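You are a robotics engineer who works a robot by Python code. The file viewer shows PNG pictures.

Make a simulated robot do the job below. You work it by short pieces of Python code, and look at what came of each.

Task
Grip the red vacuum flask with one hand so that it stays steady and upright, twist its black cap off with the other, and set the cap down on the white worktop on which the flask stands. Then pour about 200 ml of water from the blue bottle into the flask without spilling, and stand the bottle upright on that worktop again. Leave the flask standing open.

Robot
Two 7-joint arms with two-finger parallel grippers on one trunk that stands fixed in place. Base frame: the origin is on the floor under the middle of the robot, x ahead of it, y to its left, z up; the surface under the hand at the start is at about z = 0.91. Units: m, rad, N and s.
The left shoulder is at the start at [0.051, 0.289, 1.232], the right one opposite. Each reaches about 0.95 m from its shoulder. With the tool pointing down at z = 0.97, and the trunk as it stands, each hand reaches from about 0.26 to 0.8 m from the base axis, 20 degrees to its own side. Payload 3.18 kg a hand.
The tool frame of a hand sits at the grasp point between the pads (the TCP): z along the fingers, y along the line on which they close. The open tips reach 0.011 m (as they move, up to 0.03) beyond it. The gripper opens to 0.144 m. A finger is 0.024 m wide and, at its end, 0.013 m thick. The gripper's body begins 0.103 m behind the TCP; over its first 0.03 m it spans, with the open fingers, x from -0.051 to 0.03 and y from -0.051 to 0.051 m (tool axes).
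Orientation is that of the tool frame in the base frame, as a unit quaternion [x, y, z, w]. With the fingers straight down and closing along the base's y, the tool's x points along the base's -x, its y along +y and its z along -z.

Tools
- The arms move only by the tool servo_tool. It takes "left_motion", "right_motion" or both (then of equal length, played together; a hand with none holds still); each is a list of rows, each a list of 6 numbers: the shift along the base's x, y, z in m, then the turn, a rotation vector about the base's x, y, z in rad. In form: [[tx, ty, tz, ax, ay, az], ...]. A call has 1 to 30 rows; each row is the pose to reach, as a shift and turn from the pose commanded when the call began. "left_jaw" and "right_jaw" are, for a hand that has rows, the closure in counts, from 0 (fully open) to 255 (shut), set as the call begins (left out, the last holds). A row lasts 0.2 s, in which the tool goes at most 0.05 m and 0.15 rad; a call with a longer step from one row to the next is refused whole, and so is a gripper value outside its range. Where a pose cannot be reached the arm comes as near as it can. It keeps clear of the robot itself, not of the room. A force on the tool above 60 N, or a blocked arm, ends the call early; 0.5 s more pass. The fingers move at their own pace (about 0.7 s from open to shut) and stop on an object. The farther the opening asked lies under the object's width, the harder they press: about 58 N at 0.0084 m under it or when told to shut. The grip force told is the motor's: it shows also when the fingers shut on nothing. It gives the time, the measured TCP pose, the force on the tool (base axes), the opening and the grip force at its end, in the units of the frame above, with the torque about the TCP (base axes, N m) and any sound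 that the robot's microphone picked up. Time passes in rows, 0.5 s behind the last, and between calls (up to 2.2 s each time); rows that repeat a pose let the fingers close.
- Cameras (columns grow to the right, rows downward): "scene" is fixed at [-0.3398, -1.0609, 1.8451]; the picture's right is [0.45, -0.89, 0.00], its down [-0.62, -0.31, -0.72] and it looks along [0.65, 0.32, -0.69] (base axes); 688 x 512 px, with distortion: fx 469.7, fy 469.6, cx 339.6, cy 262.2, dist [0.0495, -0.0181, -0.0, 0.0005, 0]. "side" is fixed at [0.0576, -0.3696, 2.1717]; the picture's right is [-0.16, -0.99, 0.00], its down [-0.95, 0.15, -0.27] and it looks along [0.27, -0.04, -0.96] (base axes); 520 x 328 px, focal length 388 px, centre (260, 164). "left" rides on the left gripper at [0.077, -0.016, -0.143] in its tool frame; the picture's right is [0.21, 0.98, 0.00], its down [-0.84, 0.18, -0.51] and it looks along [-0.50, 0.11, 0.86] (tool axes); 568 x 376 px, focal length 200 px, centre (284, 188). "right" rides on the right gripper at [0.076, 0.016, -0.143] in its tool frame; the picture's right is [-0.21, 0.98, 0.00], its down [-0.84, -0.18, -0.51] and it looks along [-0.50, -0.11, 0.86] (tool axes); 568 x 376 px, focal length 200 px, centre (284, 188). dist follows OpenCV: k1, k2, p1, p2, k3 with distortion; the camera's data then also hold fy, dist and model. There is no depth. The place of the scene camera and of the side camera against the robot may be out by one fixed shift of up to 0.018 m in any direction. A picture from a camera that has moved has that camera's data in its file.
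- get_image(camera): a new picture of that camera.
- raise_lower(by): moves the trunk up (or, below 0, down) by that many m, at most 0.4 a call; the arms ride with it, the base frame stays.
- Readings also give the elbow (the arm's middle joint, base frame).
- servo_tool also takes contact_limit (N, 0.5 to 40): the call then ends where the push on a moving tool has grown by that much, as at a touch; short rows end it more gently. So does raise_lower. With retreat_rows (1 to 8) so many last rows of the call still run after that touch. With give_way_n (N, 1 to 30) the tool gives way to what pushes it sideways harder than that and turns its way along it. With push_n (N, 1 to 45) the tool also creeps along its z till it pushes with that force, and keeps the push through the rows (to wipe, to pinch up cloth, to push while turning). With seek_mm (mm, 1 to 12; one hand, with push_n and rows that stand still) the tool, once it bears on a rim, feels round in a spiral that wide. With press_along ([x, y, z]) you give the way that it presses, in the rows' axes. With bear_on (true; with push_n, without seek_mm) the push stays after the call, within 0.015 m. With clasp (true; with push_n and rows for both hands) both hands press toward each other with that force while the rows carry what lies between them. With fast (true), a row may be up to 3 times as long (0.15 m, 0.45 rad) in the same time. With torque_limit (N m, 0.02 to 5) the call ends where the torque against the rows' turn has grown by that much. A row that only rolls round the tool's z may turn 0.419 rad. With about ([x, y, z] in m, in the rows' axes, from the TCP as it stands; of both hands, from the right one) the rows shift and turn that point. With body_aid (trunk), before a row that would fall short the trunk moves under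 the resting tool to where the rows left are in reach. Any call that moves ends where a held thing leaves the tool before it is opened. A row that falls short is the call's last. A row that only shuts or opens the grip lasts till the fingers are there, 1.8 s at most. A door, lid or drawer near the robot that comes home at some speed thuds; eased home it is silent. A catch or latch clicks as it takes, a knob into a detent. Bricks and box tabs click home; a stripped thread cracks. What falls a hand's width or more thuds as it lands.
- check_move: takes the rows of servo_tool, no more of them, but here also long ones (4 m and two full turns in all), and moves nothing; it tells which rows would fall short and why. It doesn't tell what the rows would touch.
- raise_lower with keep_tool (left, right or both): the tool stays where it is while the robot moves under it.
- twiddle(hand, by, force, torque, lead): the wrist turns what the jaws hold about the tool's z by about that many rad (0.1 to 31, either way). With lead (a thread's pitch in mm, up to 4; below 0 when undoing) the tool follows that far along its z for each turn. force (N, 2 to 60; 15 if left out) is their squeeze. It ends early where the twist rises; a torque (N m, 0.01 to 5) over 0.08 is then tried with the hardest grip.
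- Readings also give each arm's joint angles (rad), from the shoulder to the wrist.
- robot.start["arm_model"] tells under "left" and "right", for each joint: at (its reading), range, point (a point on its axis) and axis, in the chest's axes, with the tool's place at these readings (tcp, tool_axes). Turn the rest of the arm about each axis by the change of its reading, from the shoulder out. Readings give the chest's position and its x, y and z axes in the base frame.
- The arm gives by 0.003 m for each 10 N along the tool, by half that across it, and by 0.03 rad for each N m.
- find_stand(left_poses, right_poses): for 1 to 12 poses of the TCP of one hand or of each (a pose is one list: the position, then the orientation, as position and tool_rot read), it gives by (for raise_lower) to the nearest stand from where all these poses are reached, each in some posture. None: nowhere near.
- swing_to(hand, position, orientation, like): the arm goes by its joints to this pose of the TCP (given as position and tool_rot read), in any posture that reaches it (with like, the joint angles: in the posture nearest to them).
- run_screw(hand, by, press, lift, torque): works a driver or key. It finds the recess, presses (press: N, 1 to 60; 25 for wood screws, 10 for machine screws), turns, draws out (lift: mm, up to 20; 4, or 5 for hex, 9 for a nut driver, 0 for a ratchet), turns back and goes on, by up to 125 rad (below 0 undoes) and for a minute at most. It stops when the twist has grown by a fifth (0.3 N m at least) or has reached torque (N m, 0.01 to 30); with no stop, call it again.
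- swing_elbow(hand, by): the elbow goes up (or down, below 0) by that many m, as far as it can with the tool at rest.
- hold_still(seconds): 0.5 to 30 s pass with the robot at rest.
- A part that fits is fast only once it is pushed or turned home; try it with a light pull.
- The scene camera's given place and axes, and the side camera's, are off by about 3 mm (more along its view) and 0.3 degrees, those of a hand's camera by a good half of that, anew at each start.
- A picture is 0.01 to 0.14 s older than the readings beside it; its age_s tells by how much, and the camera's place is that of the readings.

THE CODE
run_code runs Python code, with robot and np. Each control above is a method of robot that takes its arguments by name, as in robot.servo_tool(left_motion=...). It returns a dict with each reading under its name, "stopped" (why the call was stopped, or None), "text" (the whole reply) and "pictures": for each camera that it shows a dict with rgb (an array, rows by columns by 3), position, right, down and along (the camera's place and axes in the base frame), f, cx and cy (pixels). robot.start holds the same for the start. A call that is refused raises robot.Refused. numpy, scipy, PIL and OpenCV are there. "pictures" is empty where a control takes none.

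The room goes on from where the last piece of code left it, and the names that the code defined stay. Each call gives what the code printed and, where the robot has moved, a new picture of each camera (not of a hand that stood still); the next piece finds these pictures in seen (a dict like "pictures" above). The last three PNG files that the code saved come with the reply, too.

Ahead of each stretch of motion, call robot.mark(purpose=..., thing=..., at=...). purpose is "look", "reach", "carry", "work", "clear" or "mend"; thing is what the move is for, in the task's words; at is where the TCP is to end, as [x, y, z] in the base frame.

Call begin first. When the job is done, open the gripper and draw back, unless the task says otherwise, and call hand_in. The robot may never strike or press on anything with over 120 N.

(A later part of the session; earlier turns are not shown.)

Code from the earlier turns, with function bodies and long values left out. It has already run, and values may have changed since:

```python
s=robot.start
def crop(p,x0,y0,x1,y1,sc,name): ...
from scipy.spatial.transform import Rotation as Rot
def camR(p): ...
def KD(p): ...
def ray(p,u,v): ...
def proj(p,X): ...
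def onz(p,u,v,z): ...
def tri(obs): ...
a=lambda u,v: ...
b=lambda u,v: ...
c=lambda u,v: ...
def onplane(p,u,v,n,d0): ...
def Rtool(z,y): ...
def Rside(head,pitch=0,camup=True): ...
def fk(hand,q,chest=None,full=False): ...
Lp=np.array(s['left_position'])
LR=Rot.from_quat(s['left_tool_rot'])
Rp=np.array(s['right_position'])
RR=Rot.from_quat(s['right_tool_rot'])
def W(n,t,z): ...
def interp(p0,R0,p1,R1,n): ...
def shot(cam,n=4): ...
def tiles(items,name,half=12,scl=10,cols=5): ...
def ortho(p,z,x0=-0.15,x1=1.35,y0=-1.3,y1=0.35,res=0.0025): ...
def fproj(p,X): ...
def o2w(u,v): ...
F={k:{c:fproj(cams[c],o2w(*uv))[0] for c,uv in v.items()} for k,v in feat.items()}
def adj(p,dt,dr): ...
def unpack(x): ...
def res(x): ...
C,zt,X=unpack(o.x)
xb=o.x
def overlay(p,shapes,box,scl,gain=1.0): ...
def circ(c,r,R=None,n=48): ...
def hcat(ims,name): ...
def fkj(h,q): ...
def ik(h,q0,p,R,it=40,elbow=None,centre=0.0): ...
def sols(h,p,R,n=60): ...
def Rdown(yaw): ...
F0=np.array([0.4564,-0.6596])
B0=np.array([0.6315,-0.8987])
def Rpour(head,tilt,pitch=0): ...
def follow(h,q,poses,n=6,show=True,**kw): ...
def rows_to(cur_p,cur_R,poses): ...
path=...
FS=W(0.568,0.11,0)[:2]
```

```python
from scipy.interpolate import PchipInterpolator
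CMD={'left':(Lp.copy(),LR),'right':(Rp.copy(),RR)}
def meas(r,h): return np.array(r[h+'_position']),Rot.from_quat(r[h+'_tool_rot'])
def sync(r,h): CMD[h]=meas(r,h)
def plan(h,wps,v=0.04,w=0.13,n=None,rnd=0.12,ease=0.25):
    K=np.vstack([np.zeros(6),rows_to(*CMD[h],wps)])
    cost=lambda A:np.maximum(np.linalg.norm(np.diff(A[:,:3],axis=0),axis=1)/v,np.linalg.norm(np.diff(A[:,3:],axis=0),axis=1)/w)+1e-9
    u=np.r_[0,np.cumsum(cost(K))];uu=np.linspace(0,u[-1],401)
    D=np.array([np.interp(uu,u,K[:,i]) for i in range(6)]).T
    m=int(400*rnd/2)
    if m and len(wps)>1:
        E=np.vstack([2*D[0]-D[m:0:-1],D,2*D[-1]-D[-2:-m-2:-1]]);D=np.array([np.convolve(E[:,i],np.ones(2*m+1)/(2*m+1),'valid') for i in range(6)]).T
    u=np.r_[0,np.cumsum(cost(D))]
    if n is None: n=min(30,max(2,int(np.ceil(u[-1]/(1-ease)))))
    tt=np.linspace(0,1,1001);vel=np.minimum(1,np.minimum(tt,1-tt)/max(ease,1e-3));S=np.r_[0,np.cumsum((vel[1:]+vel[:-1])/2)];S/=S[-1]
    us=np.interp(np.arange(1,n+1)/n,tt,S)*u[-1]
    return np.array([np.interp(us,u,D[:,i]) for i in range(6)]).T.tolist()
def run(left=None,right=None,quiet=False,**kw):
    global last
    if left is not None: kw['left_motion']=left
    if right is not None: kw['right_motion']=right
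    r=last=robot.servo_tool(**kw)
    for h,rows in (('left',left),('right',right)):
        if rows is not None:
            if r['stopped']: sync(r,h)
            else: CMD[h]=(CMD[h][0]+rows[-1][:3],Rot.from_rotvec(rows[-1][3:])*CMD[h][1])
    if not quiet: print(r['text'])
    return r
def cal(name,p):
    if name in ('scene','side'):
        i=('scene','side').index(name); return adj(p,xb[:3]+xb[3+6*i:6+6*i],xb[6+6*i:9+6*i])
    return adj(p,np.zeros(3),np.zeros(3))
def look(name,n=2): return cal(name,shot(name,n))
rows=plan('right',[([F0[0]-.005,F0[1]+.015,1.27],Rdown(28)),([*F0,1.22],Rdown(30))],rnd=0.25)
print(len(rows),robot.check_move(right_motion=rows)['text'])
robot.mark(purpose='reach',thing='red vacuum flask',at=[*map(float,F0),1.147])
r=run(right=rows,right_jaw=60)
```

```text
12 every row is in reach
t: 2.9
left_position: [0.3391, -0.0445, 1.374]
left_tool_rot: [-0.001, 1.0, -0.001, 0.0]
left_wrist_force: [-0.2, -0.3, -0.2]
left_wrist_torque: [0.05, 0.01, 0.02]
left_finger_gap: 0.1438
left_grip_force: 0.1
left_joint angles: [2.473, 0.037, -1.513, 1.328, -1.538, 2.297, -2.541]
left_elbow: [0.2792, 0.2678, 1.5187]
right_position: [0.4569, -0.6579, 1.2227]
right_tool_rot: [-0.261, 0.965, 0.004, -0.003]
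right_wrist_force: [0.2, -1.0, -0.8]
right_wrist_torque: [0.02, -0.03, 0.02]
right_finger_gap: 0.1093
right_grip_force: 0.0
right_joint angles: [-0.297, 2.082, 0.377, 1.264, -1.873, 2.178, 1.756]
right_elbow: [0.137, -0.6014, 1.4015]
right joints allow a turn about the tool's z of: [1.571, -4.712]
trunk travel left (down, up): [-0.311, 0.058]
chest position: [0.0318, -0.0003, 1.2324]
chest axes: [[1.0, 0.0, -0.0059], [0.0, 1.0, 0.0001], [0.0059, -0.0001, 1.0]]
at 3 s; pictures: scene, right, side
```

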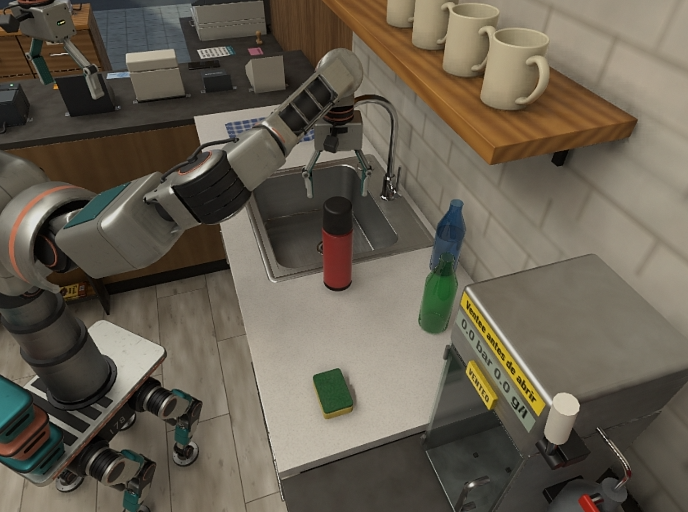

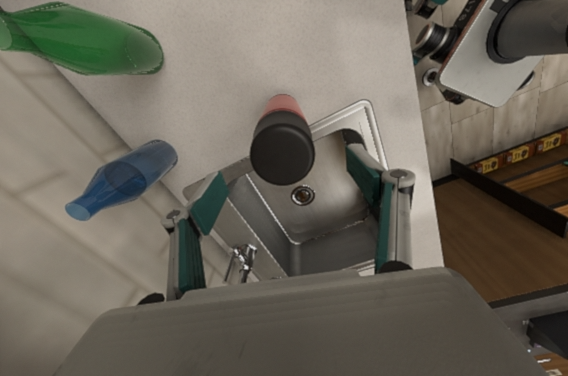

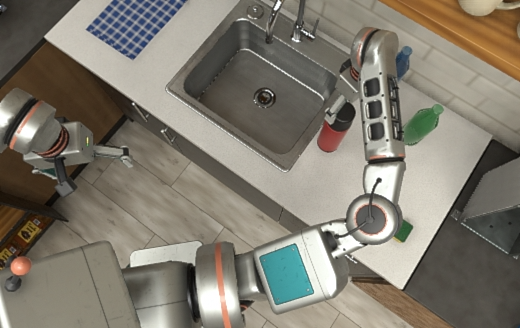

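```python
r1=look('right',3);s1=look('side',3)
print(r1['position'])
fl=[circ([*F0,z],rr) for z,rr in [(0.914,.0365),(1.112,.0355),(1.172,.032)]]
bl=[circ([*B0,z],rr) for z,rr in [(0.914,.036),(1.04,.0355),(1.142,.016)]]
line=lambda a,b,n=40:np.linspace(a,b,n)
st=[line(W(0.522,-.3,.914),W(0.522,.5,.914)),line(W(0.615,-.09,.914),W(0.615,.44,.914)),circ([*FS,.914],.0375)]
hcat([overlay(r1,fl,(235,85,330,195),7,1.4),overlay(r1,bl,(55,130,185,230),6,1.4)],'a.png')
hcat([overlay(r1,st,(340,60,460,270),4,1.2),overlay(s1,st,(130,70,310,210),5,1.)],'b.png')
print(tri([(r1,77,211.5),(C['sc'],*F['blue']['sc']),(C['sd'],*F['blue']['sd'])]))
```

```text
[ 0.3854 -0.6835  1.3662]
(array([ 0.6311, -0.8988,  1.1425]), [0.0007, 0.0007, 0.0004])
at 3 s; pictures: a.png, b.png
```

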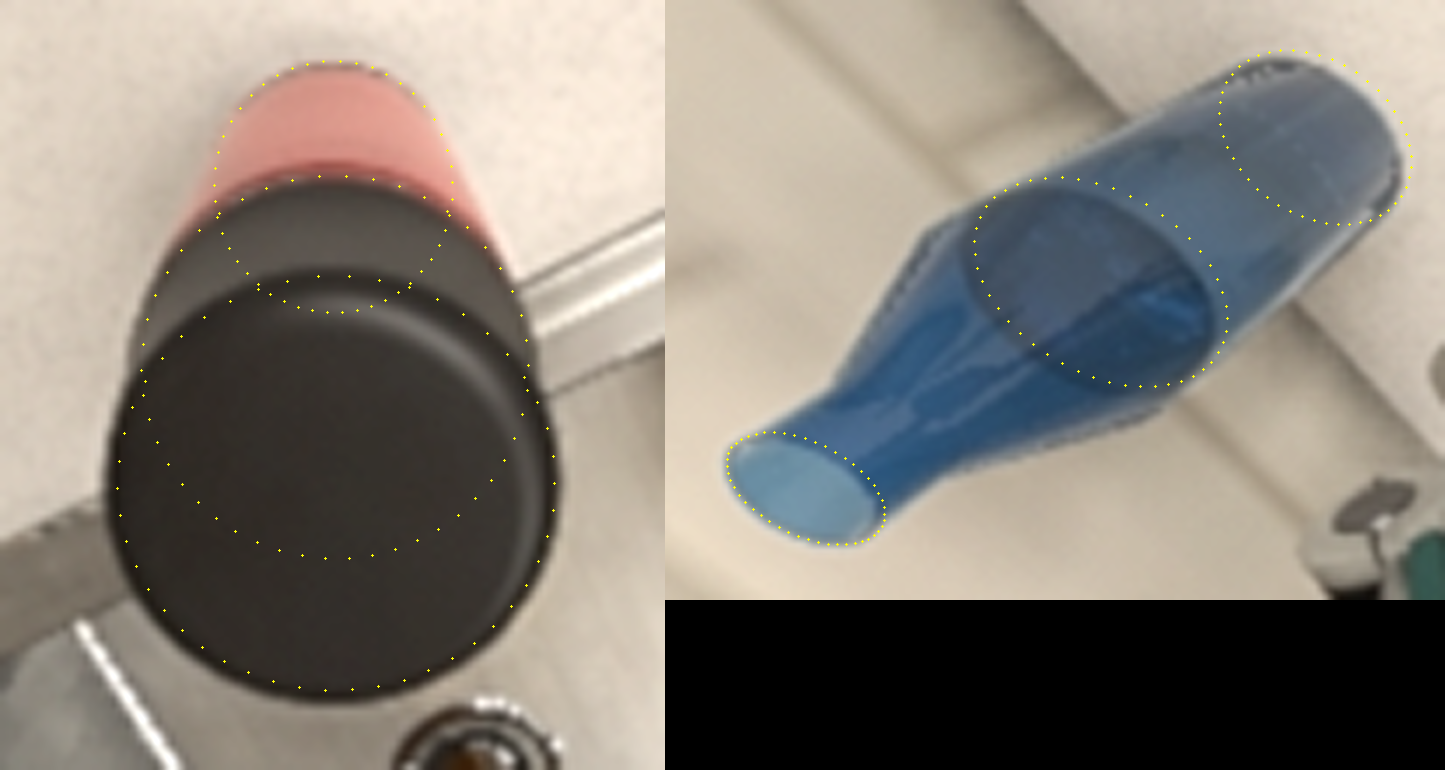

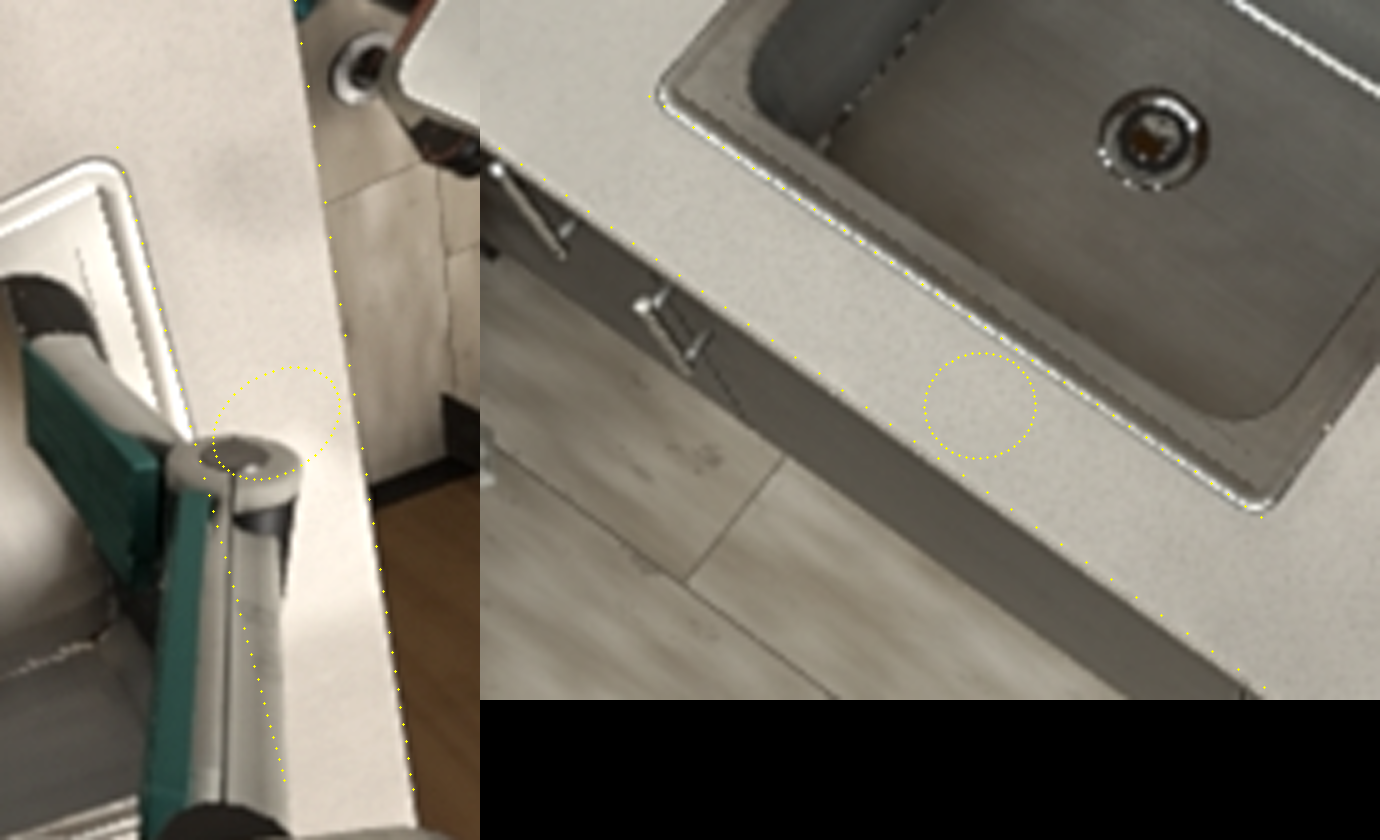

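```python
sync(last,'right')
rows=plan('right',[([*F0,1.149],Rdown(30))],v=0.025)
r=run(right=rows,quiet=True);print(meas(r,'right')[0],r['stopped'],r['right_wrist_force'])
r=run(right=[[0]*6],right_jaw=255)
```

```text
[ 0.4569 -0.6605  1.1482] None [-0.5, 0.6, 0.0]
t: 5.4
left_position: [0.3389, -0.0444, 1.3739]
left_tool_rot: [-0.001, 1.0, -0.001, 0.0]
left_wrist_force: [-0.4, 0.8, 0.3]
left_mean force: [-0.03, -0.14, 0.19]
left_wrist_torque: [0.01, 0.01, 0.01]
left_finger_gap: 0.1438
left_grip_force: 0.1
left_joint angles: [2.471, 0.037, -1.513, 1.328, -1.538, 2.297, -2.541]
left_elbow: [0.2792, 0.2678, 1.5187]
right_position: [0.4564, -0.6606, 1.1482]
right_tool_rot: [-0.257, 0.966, -0.002, 0.003]
right_wrist_force: [-0.1, -0.3, 0.2]
right_mean force: [-0.12, 0.24, 0.3]
right_wrist_torque: [-0.02, 0.01, -0.02]
right_finger_gap: 0.0732
right_grip_force: 56.7
right_joint angles: [-0.323, 1.925, 0.405, 1.412, -1.943, 2.054, 1.916]
right_elbow: [0.1224, -0.6254, 1.3554]
right joints allow a turn about the tool's z of: [1.047, -4.887]
trunk travel left (down, up): [-0.311, 0.058]
chest position: [0.0317, -0.0002, 1.2326]
chest axes: [[1.0, 0.0, -0.0058], [0.0, 1.0, 0.0], [0.0058, 0.0, 1.0]]
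at 5 s; pictures: scene, right, side
```

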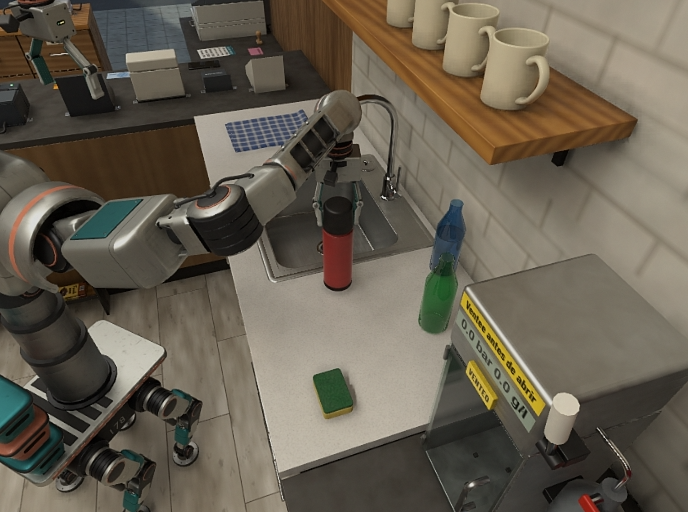

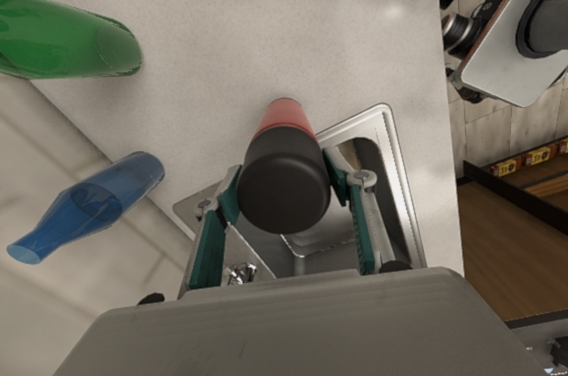

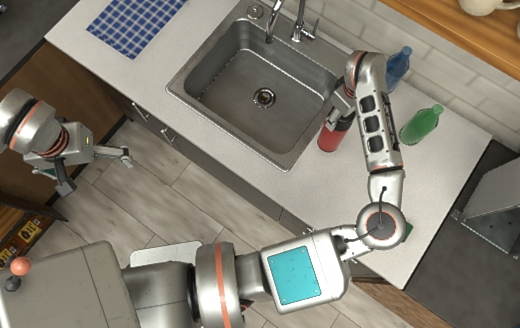

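```python
r2=look('right',3)
sync(last,'right');p0=CMD['right'][0];ZG=p0[2]
rows=plan('right',[(p0+[0,0,.04],Rdown(30)),([*FS,ZG+.04],Rdown(40)),([*FS,ZG+.008],Rdown(40))],v=0.035,rnd=0.12)
print(len(rows),robot.check_move(right_motion=rows)['text'])
robot.mark(purpose='carry',thing='red vacuum flask',at=[*map(float,FS),float(ZG)])
r=run(right=rows)
```

```text
15 every row is in reach
t: 9.0
left_position: [0.3392, -0.0446, 1.3739]
left_tool_rot: [-0.001, 1.0, -0.001, 0.0]
left_wrist_force: [0.9, -1.3, 0.0]
left_wrist_torque: [-0.02, -0.01, -0.01]
left_finger_gap: 0.1438
left_grip_force: 0.1
left_joint angles: [2.473, 0.035, -1.513, 1.326, -1.538, 2.299, -2.543]
left_elbow: [0.2792, 0.2678, 1.5187]
right_position: [0.4793, -0.3237, 1.1546]
right_tool_rot: [-0.341, 0.94, -0.001, -0.001]
right_wrist_force: [0.1, -0.1, -4.7]
right_wrist_torque: [-0.01, -0.01, 0.02]
right_finger_gap: 0.0732
right_grip_force: 57.2
right_joint angles: [-0.665, 2.288, 0.888, 1.883, -1.587, 1.78, 2.697]
right_elbow: [0.2268, -0.5452, 1.422]
right joints allow a turn about the tool's z of: [0.175, -5.585]
trunk travel left (down, up): [-0.311, 0.058]
chest position: [0.032, -0.0004, 1.232]
chest axes: [[1.0, 0.0, -0.0063], [0.0, 1.0, 0.0001], [0.0063, -0.0001, 1.0]]
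at 9 s; pictures: scene, right, side
```

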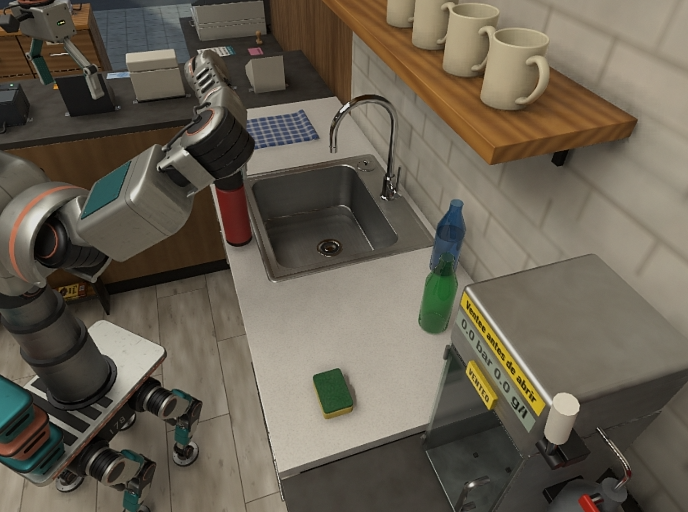

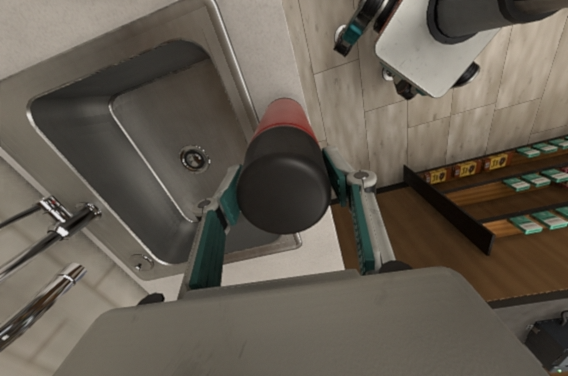

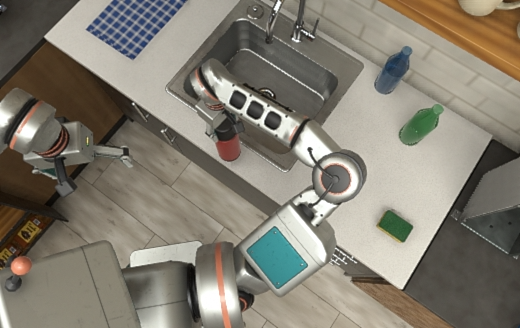

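```python
r=run(right=[[0,0,-.003,0,0,0],[0,0,-.006,0,0,0],[0,0,-.008,0,0,0],[0,0,-.0085,0,0,0]],contact_limit=6,quiet=True)
print(meas(r,'right')[0],r['stopped'],r['right_wrist_force'],r['right_wrist_torque'])
RL=Rside(-60,5);zl=RL.apply([0,0,1]);GL=np.array([*FS,1.06]);PL=GL-0.12*zl
ql,e,el=ik('left',[1.2,.1,-1.6,2.0,0,-.9,-1.5],PL,RL,centre=0.05);print(ql,el)
q0=np.array(r['left_joint angles'])
for u in np.linspace(0,1,11):
    t,R,pts,_=fkj('left',q0+(ql-q0)*u);print(round(u,1),t,R[:,2].round(2),pts[3].round(2),round(np.linalg.norm(t[:2]-FS),3))
sync(r,'left')
rows=plan('left',[(PL+[0,0,.01],RL),(GL,RL)],v=0.035);print(len(rows),robot.check_move(left_motion=rows)['text'])
```

```text
[ 0.4794 -0.3257  1.1467] None [-0.5, 0.7, -0.5] [-0.07, 0.0, 0.0]
[ 1.1127  0.1797 -1.6191  2.0946  0.0228 -1.0213 -1.5213] [0.3763 0.3227 1.068 ]
0.0 [ 0.3407 -0.0443  1.3747] [ 0. -0. -1.] [0.28 0.27 1.52] 0.312
0.1 [ 0.3622 -0.0842  1.3195] [-0.07 -0.15 -0.99] [0.32 0.28 1.48] 0.267
0.2 [ 0.3631 -0.1307  1.2726] [-0.18 -0.34 -0.93] [0.35 0.28 1.45] 0.225
0.3 [ 0.351  -0.1775  1.2406] [-0.29 -0.52 -0.8 ] [0.37 0.29 1.4 ] 0.195
0.4 [ 0.3368 -0.219   1.225 ] [-0.38 -0.7  -0.61] [0.39 0.29 1.36] 0.177
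0.5 [ 0.3307 -0.2511  1.2209] [-0.39 -0.84 -0.38] [0.41 0.3  1.31] 0.166
0.6 [ 0.3387 -0.2714  1.2186] [-0.31 -0.94 -0.16] [0.42 0.3  1.26] 0.15
0.7 [ 0.3598 -0.2785  1.2073] [-0.14 -0.99  0.  ] [0.42 0.31 1.21] 0.128
0.8 [ 0.3871 -0.272   1.1791] [ 0.08 -0.99  0.07] [0.41 0.31 1.16] 0.106
0.9 [ 0.4102 -0.2522  1.1319] [ 0.31 -0.95  0.04] [0.4  0.32 1.11] 0.1
1.0 [ 0.4196 -0.2203  1.0705] [ 0.5  -0.86 -0.09] [0.38 0.32 1.07] 0.12
29 every row is in reach
at 10 s; pictures: scene, right, side
```

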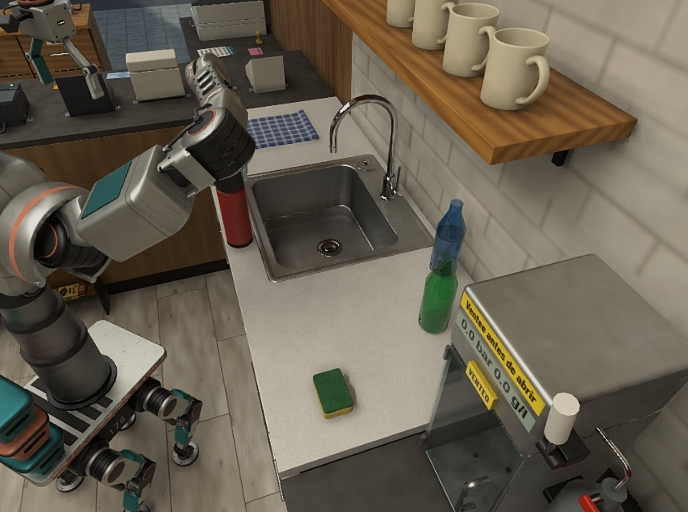

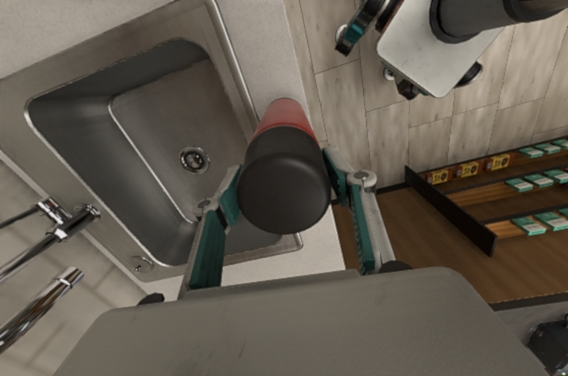

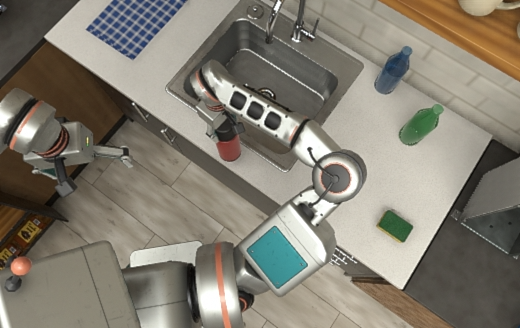

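```python
def handpts(h,t,R,gap=0.144):
    g=gap/2+.013
    L=[[0,sg*y,z] for sg in(-1,1) for y,z in ((g,.015),(g+.012,-.04),(.05,-.1))]+[[.077,0,-.143],[-.05,0,-.11],[0,0,-.25]]
    return t+np.array(L)@R.T
pr,Rr=meas(last,'right')
obst=np.vstack([handpts('right',pr,Rr.as_matrix(),.074),line([*FS,.92],[*FS,1.42])])
for back,off,hd in [(0.12,(0,0,0),-60),(0.17,(0,0,0),-60),(0.17,(.03,0,0),-60),(0.17,(.03,.02,0),-60),(0.19,(.03,0,0),-62),(0.15,(.03,.02,0),-62)]:
    Pq=GL-back*zl+off;ql,e,el=ik('left',[1.2,.1,-1.6,2.0,0,-.9,-1.5],Pq,Rside(hd,5),centre=0.05)
    d=min(np.linalg.norm(handpts('left',*fkj('left',q0+(ql-q0)*u)[:2])[:,None]-obst,axis=2).min() for u in np.linspace(0,1,41))
    print(back,off,Pq,ql.round(2),round(e,4),round(d,3))
```

```text
0.12 (0, 0, 0) [ 0.4196 -0.2203  1.0705] [ 1.11  0.18 -1.62  2.09  0.02 -1.02 -1.52] 0.0 0.009
0.17 (0, 0, 0) [ 0.3947 -0.1772  1.0748] [ 1.09  0.28 -1.63  2.26  0.03 -1.09 -1.52] 0.0 0.033
0.17 (0.03, 0, 0) [ 0.4247 -0.1772  1.0748] [ 1.13  0.31 -1.62  2.19  0.02 -0.99 -1.52] 0.0 0.024
0.17 (0.03, 0.02, 0) [ 0.4247 -0.1572  1.0748] [ 1.13  0.37 -1.62  2.23  0.01 -0.97 -1.52] 0.0 0.037
0.19 (0.03, 0, 0) [ 0.4148 -0.1599  1.0766] [ 1.14  0.37 -1.63  2.25  0.01 -0.94 -1.53] 0.0 0.039
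0.15 (0.03, 0.02, 0) [ 0.4347 -0.1744  1.0731] [ 1.16  0.34 -1.62  2.16 -0.01 -0.88 -1.53] 0.0 0.026
at 10 s; pictures: none, as the robot has not moved
```

```python
for Pq,hd in [((.40,-.10,1.09),-65),((.40,-.07,1.10),-65),((.38,-.10,1.09),-68),((.40,-.10,1.09),-55),((.42,-.08,1.09),-60),((.40,-.11,1.07),-60)]:
    Pq=np.array(Pq);ql,e,el=ik('left',[1.2,.3,-1.6,2.2,0,-.9,-1.5],Pq,Rside(hd,5),centre=0.02)
    d=min(np.linalg.norm(handpts('left',*fkj('left',q0+(ql-q0)*u)[:2])[:,None]-obst,axis=2).min() for u in np.linspace(0,1,41))
    print(Pq,hd,ql.round(2),round(e,4),el.round(2),round(d,3))
```

```text
[ 0.4  -0.1   1.09] -65 [ 1.19  0.57 -1.64  2.39 -0.02 -0.81 -1.54] 0.0 [0.35 0.46 1.11] 0.084
[ 0.4  -0.07  1.1 ] -65 [ 1.22  0.68 -1.64  2.45 -0.02 -0.76 -1.54] 0.0 [0.34 0.49 1.12] 0.105
[ 0.38 -0.1   1.09] -68 [ 1.2   0.59 -1.66  2.42 -0.04 -0.77 -1.55] 0.0 [0.35 0.46 1.11] 0.093
[ 0.4  -0.1   1.09] -55 [ 1.09  0.47 -1.61  2.44  0.05 -1.18 -1.49] 0.0 [0.35 0.43 1.07] 0.076
[ 0.42 -0.08  1.09] -60 [ 1.17  0.61 -1.62  2.41 -0.01 -0.89 -1.52] 0.0 [0.34 0.47 1.11] 0.088
[ 0.4  -0.11  1.07] -60 [ 1.1   0.5  -1.65  2.38 -0.05 -0.98 -1.51] 0.0 [0.35 0.44 1.08] 0.068
at 10 s; pictures: none, as the robot has not moved
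```

```python
Pq=np.array([.39,-.10,1.09]);Rq=Rside(-66,5);ql,e,el=ik('left',[1.2,.3,-1.6,2.2,0,-.9,-1.5],Pq,Rq,centre=0.02)
GL=np.array([pr[0],pr[1]+.0007,1.06])
robot.mark(purpose='reach',thing='red vacuum flask',at=GL.tolist())
r=last=robot.swing_to(hand='left',position=Pq.tolist(),orientation=Rq.as_quat().tolist(),like=ql.tolist());print(r['text'])
sync(r,'left')
rows=plan('left',[(GL-0.09*zl,RL),(GL,RL)],v=0.035,rnd=.3);print(len(rows),robot.check_move(left_motion=rows)['text'])
l1=look('left',3)
fl=[circ([*GL[:2],z],rr) for z,rr in [(0.914,.0375),(1.11,.0375)]]
hcat([overlay(l1,fl,(220,40,360,250),5,1.2)],'a.png')
```

```text
t: 15.4
left_position: [0.3896, -0.1004, 1.0903]
left_tool_rot: [0.62, -0.403, 0.564, 0.368]
left_wrist_force: [1.2, -0.3, 0.0]
left_wrist_torque: [-0.01, -0.01, 0.02]
left_finger_gap: 0.1438
left_grip_force: 0.0
left_joint angles: [1.194, 0.574, -1.651, 2.409, -0.017, -0.812, -1.543]
left_elbow: [0.3473, 0.4588, 1.105]
right_position: [0.4791, -0.3259, 1.1467]
right_tool_rot: [-0.341, 0.94, -0.003, 0.0]
right_wrist_force: [-0.4, -0.4, -0.9]
right_wrist_torque: [-0.06, -0.07, -0.01]
right_finger_gap: 0.0732
right_grip_force: 56.8
right_joint angles: [-0.689, 2.274, 0.906, 1.894, -1.611, 1.78, 2.709]
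right_elbow: [0.2314, -0.5499, 1.417]
trunk travel left (down, up): [-0.311, 0.058]
chest position: [0.0317, -0.0003, 1.2322]
chest axes: [[1.0, 0.0, -0.0059], [0.0, 1.0, 0.0001], [0.0059, -0.0001, 1.0]]
10 every row is in reach
at 15 s; pictures: scene, left, side, a.png
```

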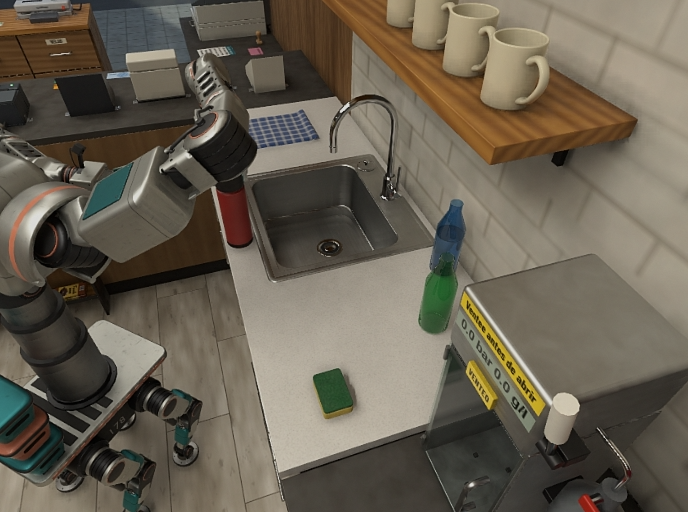

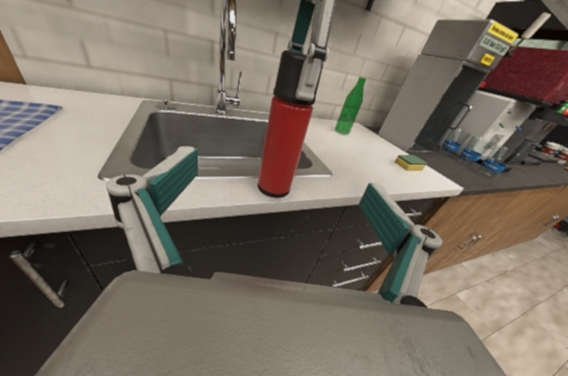

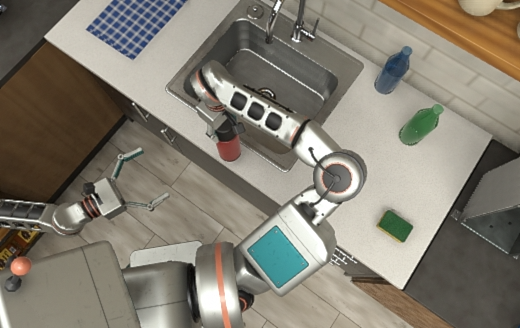

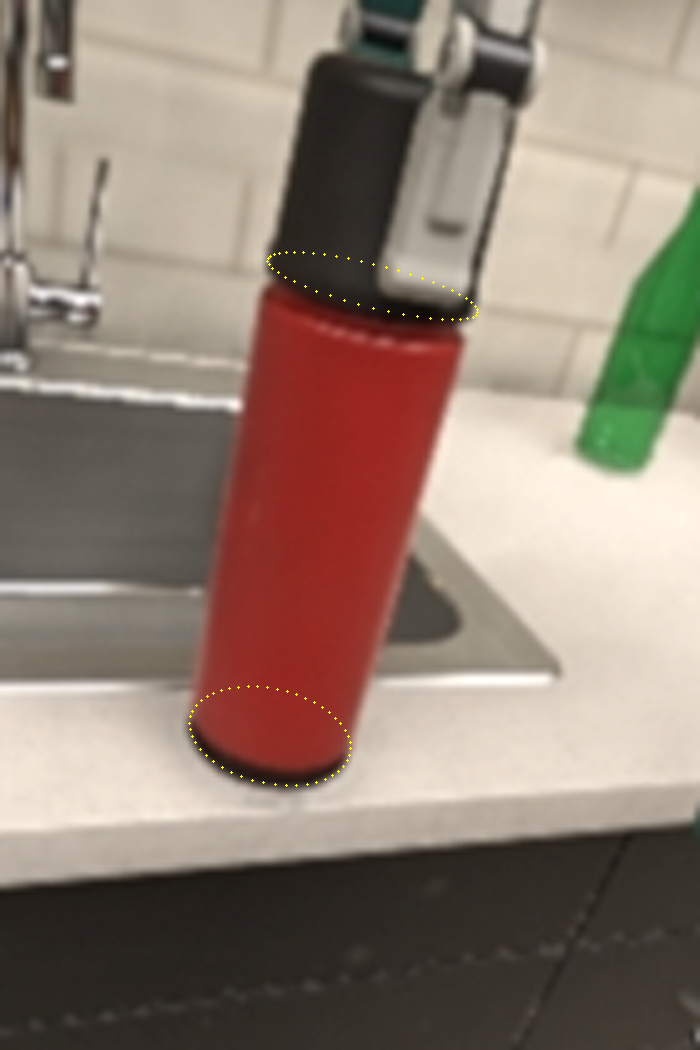

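```python
r=run(left=rows,left_jaw=40,quiet=True);print(meas(r,'left')[0],GL,r['stopped'],r['left_wrist_force'])
d=GL-meas(r,'left')[0]
r=run(left=[[0]*6] if np.linalg.norm(d[:2])<0.0012 else [[float(d[0]),float(d[1]),0,0,0,0]]*4,left_jaw=255)
```

```text
[ 0.4799 -0.3244  1.0599] [ 0.4794 -0.325   1.06  ] None [0.9, -0.1, -0.1]
t: 19.0
left_position: [0.48, -0.3243, 1.0599]
left_tool_rot: [0.638, -0.366, 0.588, 0.338]
left_wrist_force: [0.4, -0.3, -0.6]
left_mean force: [0.11, 0.23, 0.1]
left_wrist_torque: [0.0, 0.02, 0.01]
left_finger_gap: 0.0724
left_grip_force: 57.0
left_joint angles: [1.152, -0.082, -1.607, 1.646, -0.045, -0.806, -1.508]
left_elbow: [0.3781, 0.2289, 1.082]
right_position: [0.4791, -0.3259, 1.1467]
right_tool_rot: [-0.341, 0.94, -0.003, 0.0]
right_wrist_force: [-0.1, -0.3, -0.5]
right_mean force: [-0.1, -0.32, -0.4]
right_wrist_torque: [-0.07, -0.05, -0.05]
right_finger_gap: 0.0732
right_grip_force: 56.7
right_joint angles: [-0.689, 2.276, 0.906, 1.894, -1.611, 1.78, 2.709]
right_elbow: [0.2314, -0.5499, 1.417]
left joints allow a turn about the tool's z of: [1.571, -1.047]
trunk travel left (down, up): [-0.311, 0.058]
chest position: [0.0317, -0.0002, 1.2322]
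chest axes: [[1.0, 0.0, -0.0059], [0.0, 1.0, 0.0], [0.0059, 0.0, 1.0]]
at 19 s; pictures: scene, left, side
```

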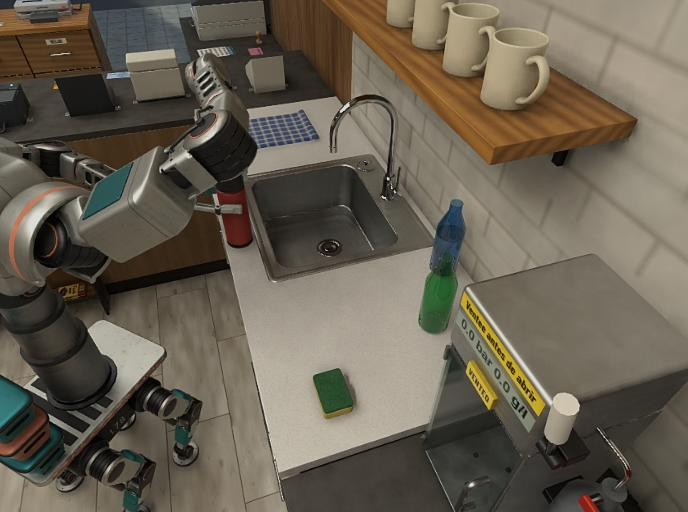

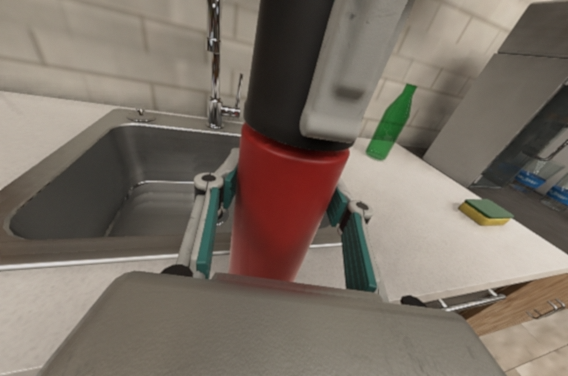

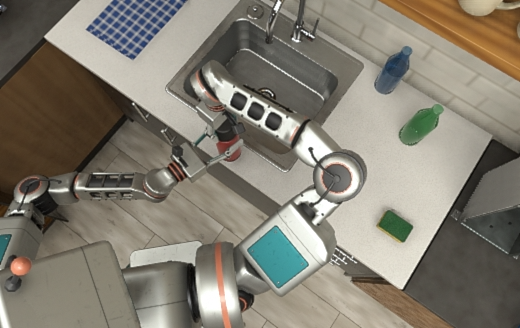

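```python
robot.mark(purpose='work',thing='black cap',at=[float(pr[0]),float(pr[1]),1.151])
an=[.04,.12,.24,.38,.52,.66,.8,.94,1.08,1.2]
r=run(right=[[0,0,a_*0.003/(2*np.pi),0,0,a_] for a_ in an],torque_limit=3.5)
```

```text
t: 21.5
left_position: [0.4799, -0.3241, 1.0598]
left_tool_rot: [0.637, -0.366, 0.589, 0.338]
left_wrist_force: [0.6, 0.6, -0.6]
left_wrist_torque: [-0.04, -0.1, 0.09]
left_finger_gap: 0.0724
left_grip_force: 57.0
left_joint angles: [1.148, -0.082, -1.606, 1.646, -0.051, -0.81, -1.508]
left_elbow: [0.3796, 0.2274, 1.0794]
right_position: [0.4808, -0.3248, 1.1474]
right_tool_rot: [0.812, -0.583, 0.0, -0.002]
right_wrist_force: [-0.3, -0.7, -0.3]
right_wrist_torque: [0.01, -0.04, -0.03]
right_finger_gap: 0.0732
right_grip_force: 56.4
right_joint angles: [-0.675, 2.278, 0.888, 1.894, -1.593, 1.763, 1.508]
right_elbow: [0.2273, -0.55, 1.4197]
right joints allow a turn about the tool's z of: [1.396, -4.363]
trunk travel left (down, up): [-0.311, 0.058]
chest position: [0.0317, -0.0001, 1.2325]
chest axes: [[1.0, 0.0, -0.0059], [0.0, 1.0, -0.0001], [0.0059, 0.0001, 1.0]]
at 22 s; pictures: scene, right, side
```

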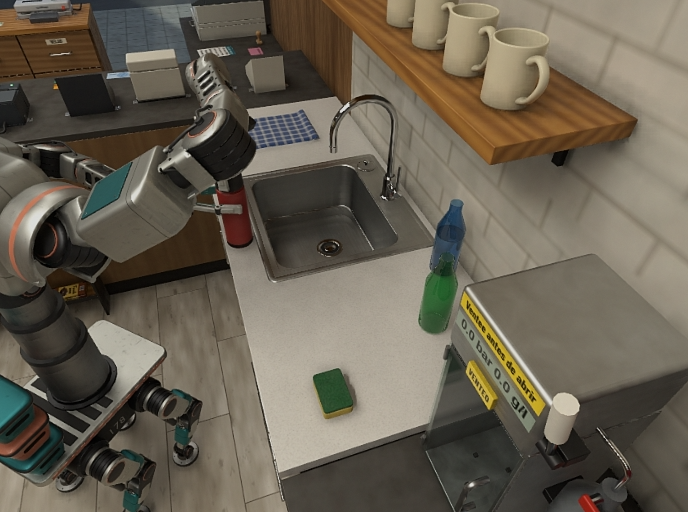

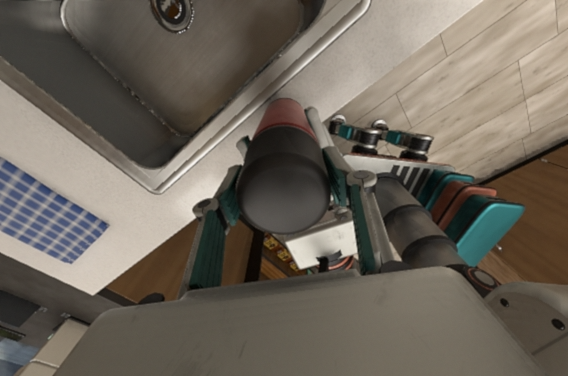

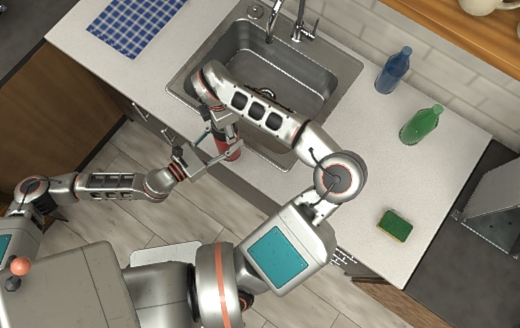

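```python
an=np.cumsum([.1,.2]+[.3]*12+[.2,.1]);print(an[-1])
rows=[[0,0,float(a_*0.003/(2*np.pi)),0,0,float(a_)] for a_ in an]
rows+= [[0,0,rows[-1][2]+dz,0,0,rows[-1][5]] for dz in (.0012,.0025)]
print(robot.check_move(right_motion=rows)['text'])
r=run(right=rows,torque_limit=2.0)
l2=look('left',2);crop(l2,180,0,440,220,4,'a.png')
```

```text
4.199999999999998
every row is in reach
t: 25.6
left_position: [0.48, -0.3255, 1.0595]
left_tool_rot: [0.639, -0.367, 0.587, 0.335]
left_wrist_force: [-0.1, -3.8, 0.9]
left_wrist_torque: [0.23, 0.04, 0.05]
left_finger_gap: 0.0724
left_grip_force: 56.9
left_joint angles: [1.157, -0.086, -1.609, 1.644, -0.033, -0.813, -1.513]
left_elbow: [0.3805, 0.2269, 1.0848]
right_position: [0.4788, -0.3246, 1.1501]
right_tool_rot: [0.091, 0.996, -0.001, -0.003]
right_wrist_force: [0.5, 4.3, -3.4]
right_wrist_torque: [0.12, 0.01, -0.05]
right_finger_gap: 0.0732
right_grip_force: 56.3
right_joint angles: [-0.663, 2.29, 0.873, 1.883, -1.578, 1.768, -2.71]
right_elbow: [0.2243, -0.5458, 1.421]
right joints allow a turn about the tool's z of: [5.585, -0.175]
trunk travel left (down, up): [-0.311, 0.058]
chest position: [0.032, -0.0002, 1.2324]
chest axes: [[1.0, 0.0, -0.0061], [0.0, 1.0, 0.0], [0.0061, 0.0, 1.0]]
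at 26 s; pictures: scene, right, side, a.png
```

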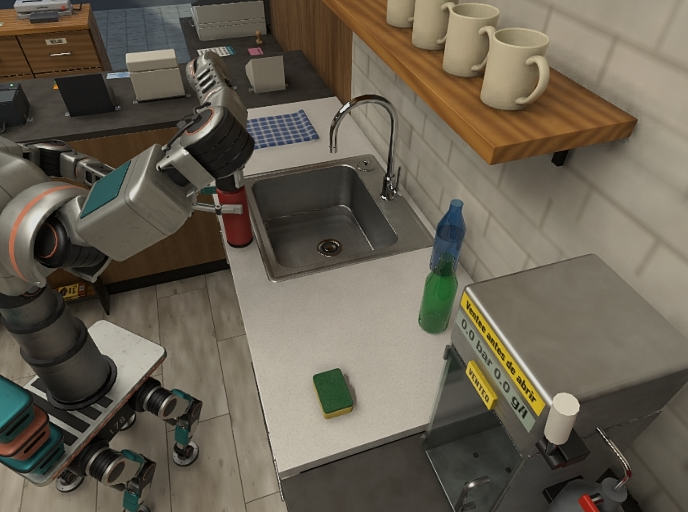

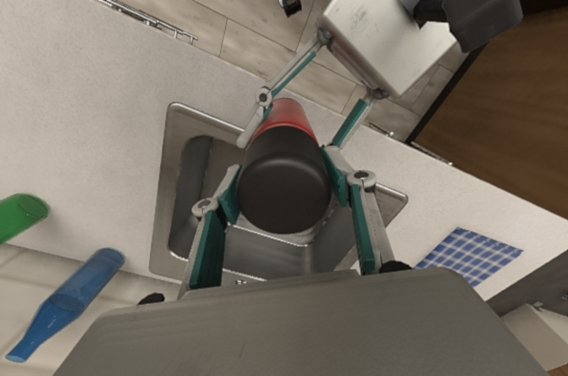

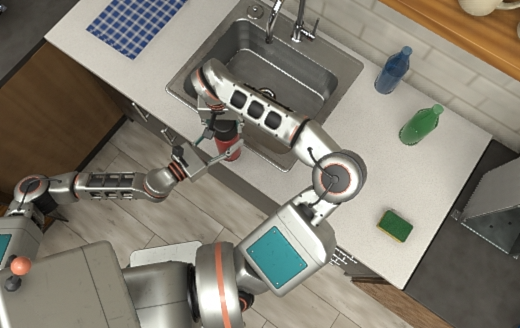

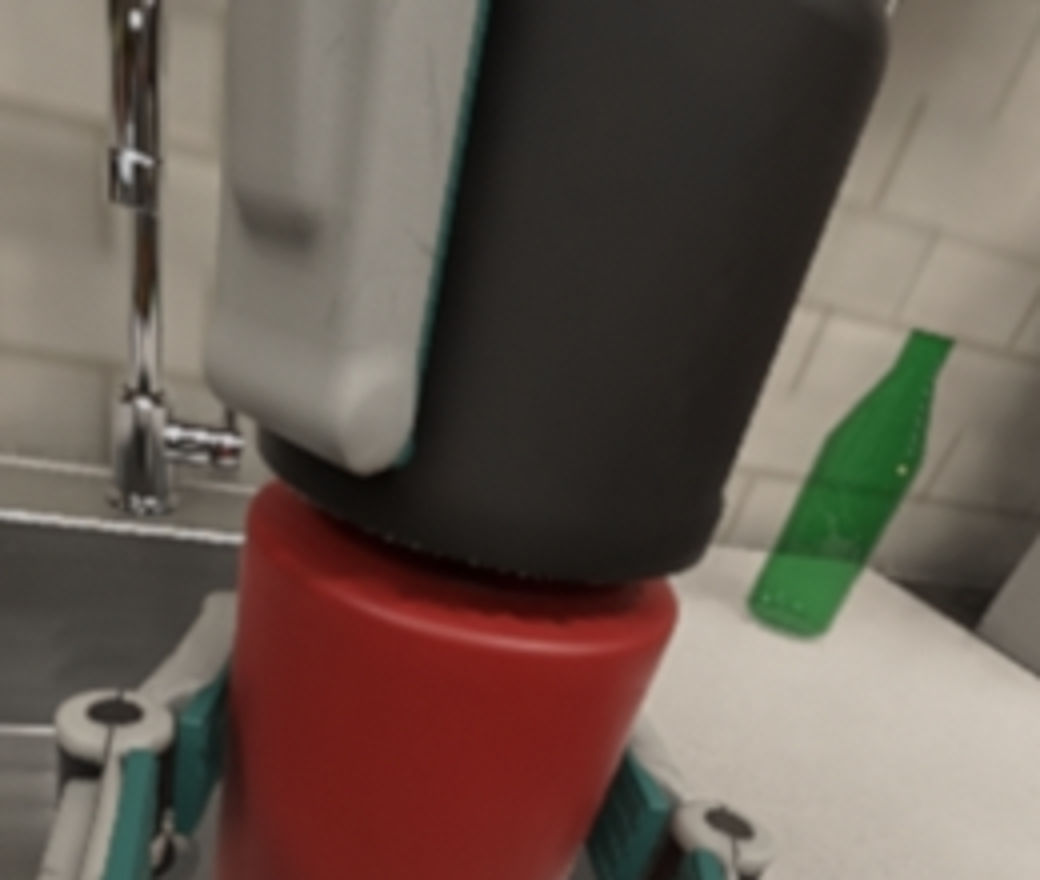

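```python
r=last=robot.twiddle(hand='right',by=-9.0,force=30,torque=1.0,lead=-3)
print(r['text']);sync(r,'right')
l2=look('left',2);crop(l2,180,0,440,220,4,'a.png')
```

```text
t: 35.7
left_position: [0.4808, -0.3253, 1.0599]
left_tool_rot: [0.637, -0.366, 0.588, 0.339]
left_wrist_force: [0.2, 0.3, -0.1]
left_wrist_torque: [-0.03, -0.1, -0.02]
left_finger_gap: 0.0724
left_grip_force: 57.0
left_joint angles: [1.148, -0.082, -1.607, 1.646, -0.051, -0.805, -1.508]
left_elbow: [0.3806, 0.2289, 1.0815]
right_position: [0.4777, -0.3236, 1.1572]
right_tool_rot: [0.177, 0.984, -0.001, -0.001]
right_wrist_force: [0.4, -0.2, -0.9]
right_wrist_torque: [0.04, -0.04, 0.02]
right_finger_gap: 0.0732
right_grip_force: 57.5
right_joint angles: [-0.548, 2.365, 0.719, 1.876, -1.442, 1.66, -2.552]
right_elbow: [0.2157, -0.5314, 1.4543]
trunk travel left (down, up): [-0.312, 0.058]
chest position: [0.0317, -0.0002, 1.2325]
chest axes: [[1.0, 0.0, -0.0058], [0.0, 1.0, 0.0], [0.0058, 0.0, 1.0]]
fingers rolled: -2.967
strokes: 2
stopped: it has come off its thread and is still held
at 36 s; pictures: scene, right, side, a.png
```

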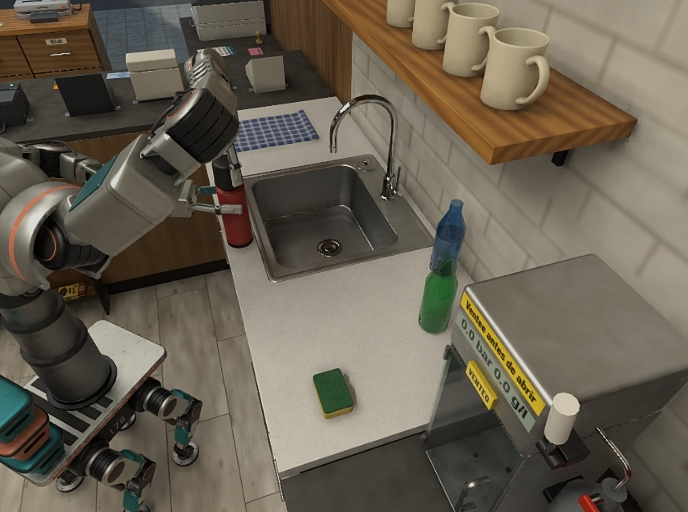

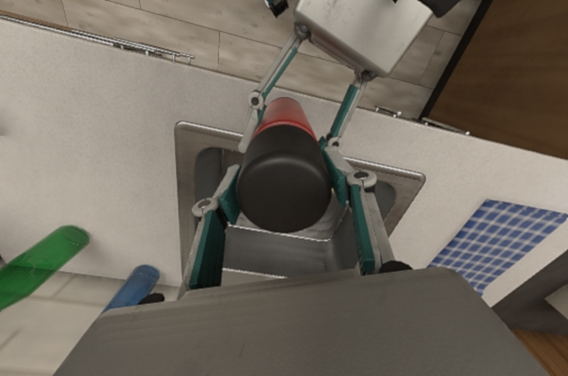

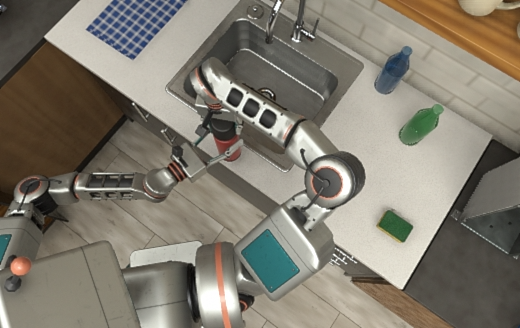

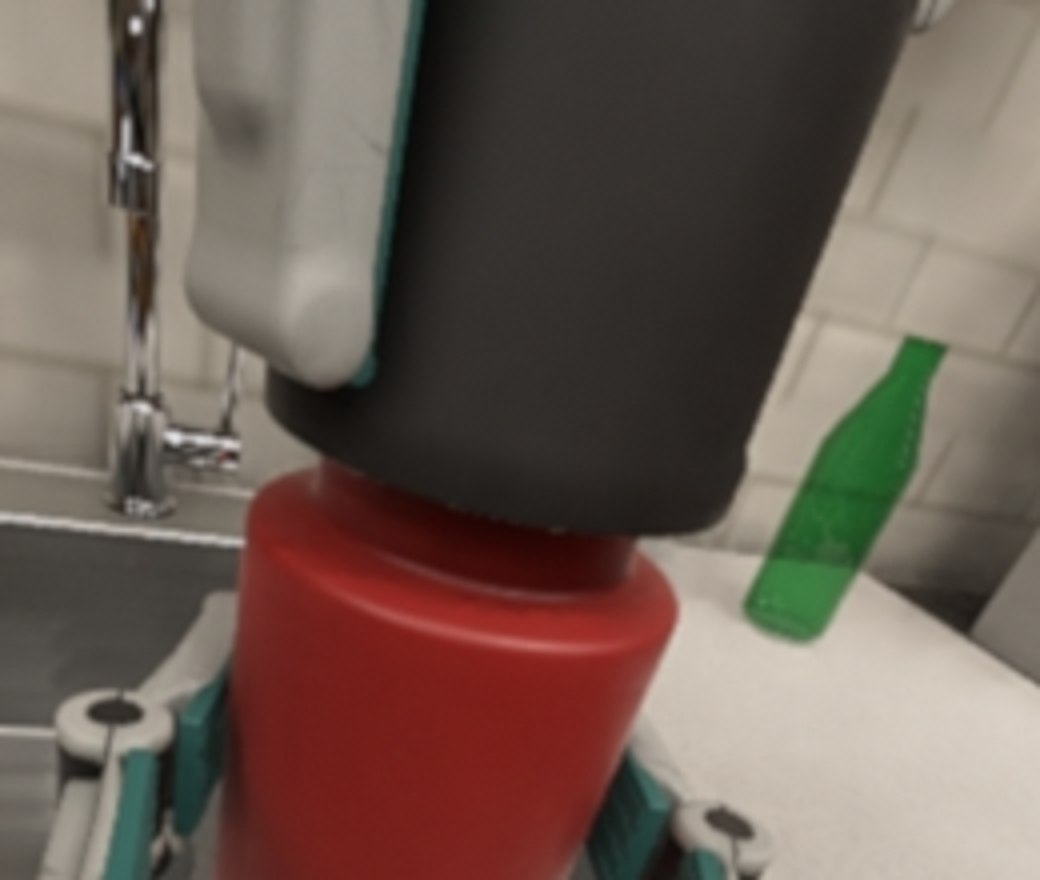

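```python
p0,R0=CMD['right'];CP=W(0.64,-0.28,0)[:2]
wps=[(p0+[0,0,.078],R0),([.43,-.41,1.235],Rdown(318)),([CP[0]+.01,CP[1]+.02,1.06],Rdown(230)),([*CP,1.01],Rdown(220)),([*CP,.962],Rdown(220))]
rows=plan('right',wps,v=0.035,rnd=0.07)
print(len(rows),robot.check_move(right_motion=rows)['text']);print(np.array(rows)[:10])
qC=follow('right',last['right_joint angles'],wps)
```

```text
27 every row is in reach
[[ 0.      0.      0.0025  0.      0.      0.    ]
 [ 0.      0.      0.01    0.      0.      0.    ]
 [ 0.      0.      0.0225  0.      0.      0.    ]
 [ 0.      0.      0.04    0.      0.      0.    ]
 [-0.0005 -0.001   0.0623  0.     -0.     -0.0042]
 [-0.0102 -0.0186  0.0778  0.0002 -0.0006 -0.081 ]
 [-0.0254 -0.0461  0.0779  0.0006 -0.0014 -0.201 ]
 [-0.0412 -0.0743  0.0773  0.001  -0.0022 -0.3262]
 [-0.0557 -0.097   0.0692  0.001  -0.0026 -0.4514]
 [-0.0692 -0.1151  0.0551  0.0009 -0.0027 -0.5767]]
[ 0.478 -0.324  1.235] [-0.44  2.43  0.73  1.75 -1.4   1.84 -2.71] [ 0.2  -0.51  1.48] 0.0
[ 0.43  -0.41   1.235] [-0.22  2.23  0.55  1.85 -1.52  1.95 -2.49] [ 0.13 -0.57  1.46] 0.0
[ 0.265 -0.631  1.06 ] [ 1.06  2.07 -1.04  2.08 -1.91  1.84 -1.39] [-0.07 -0.62  1.32] 0.0
[ 0.255 -0.651  1.01 ] [ 1.11  2.08 -1.22  2.06 -1.92  1.69 -1.21] [-0.08 -0.62  1.31] 0.0
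[ 0.255 -0.651  0.962] [ 1.13  2.05 -1.37  2.06 -1.94  1.56 -1.13] [-0.07 -0.63  1.3 ] 0.0
at 36 s; pictures: scene, side
```

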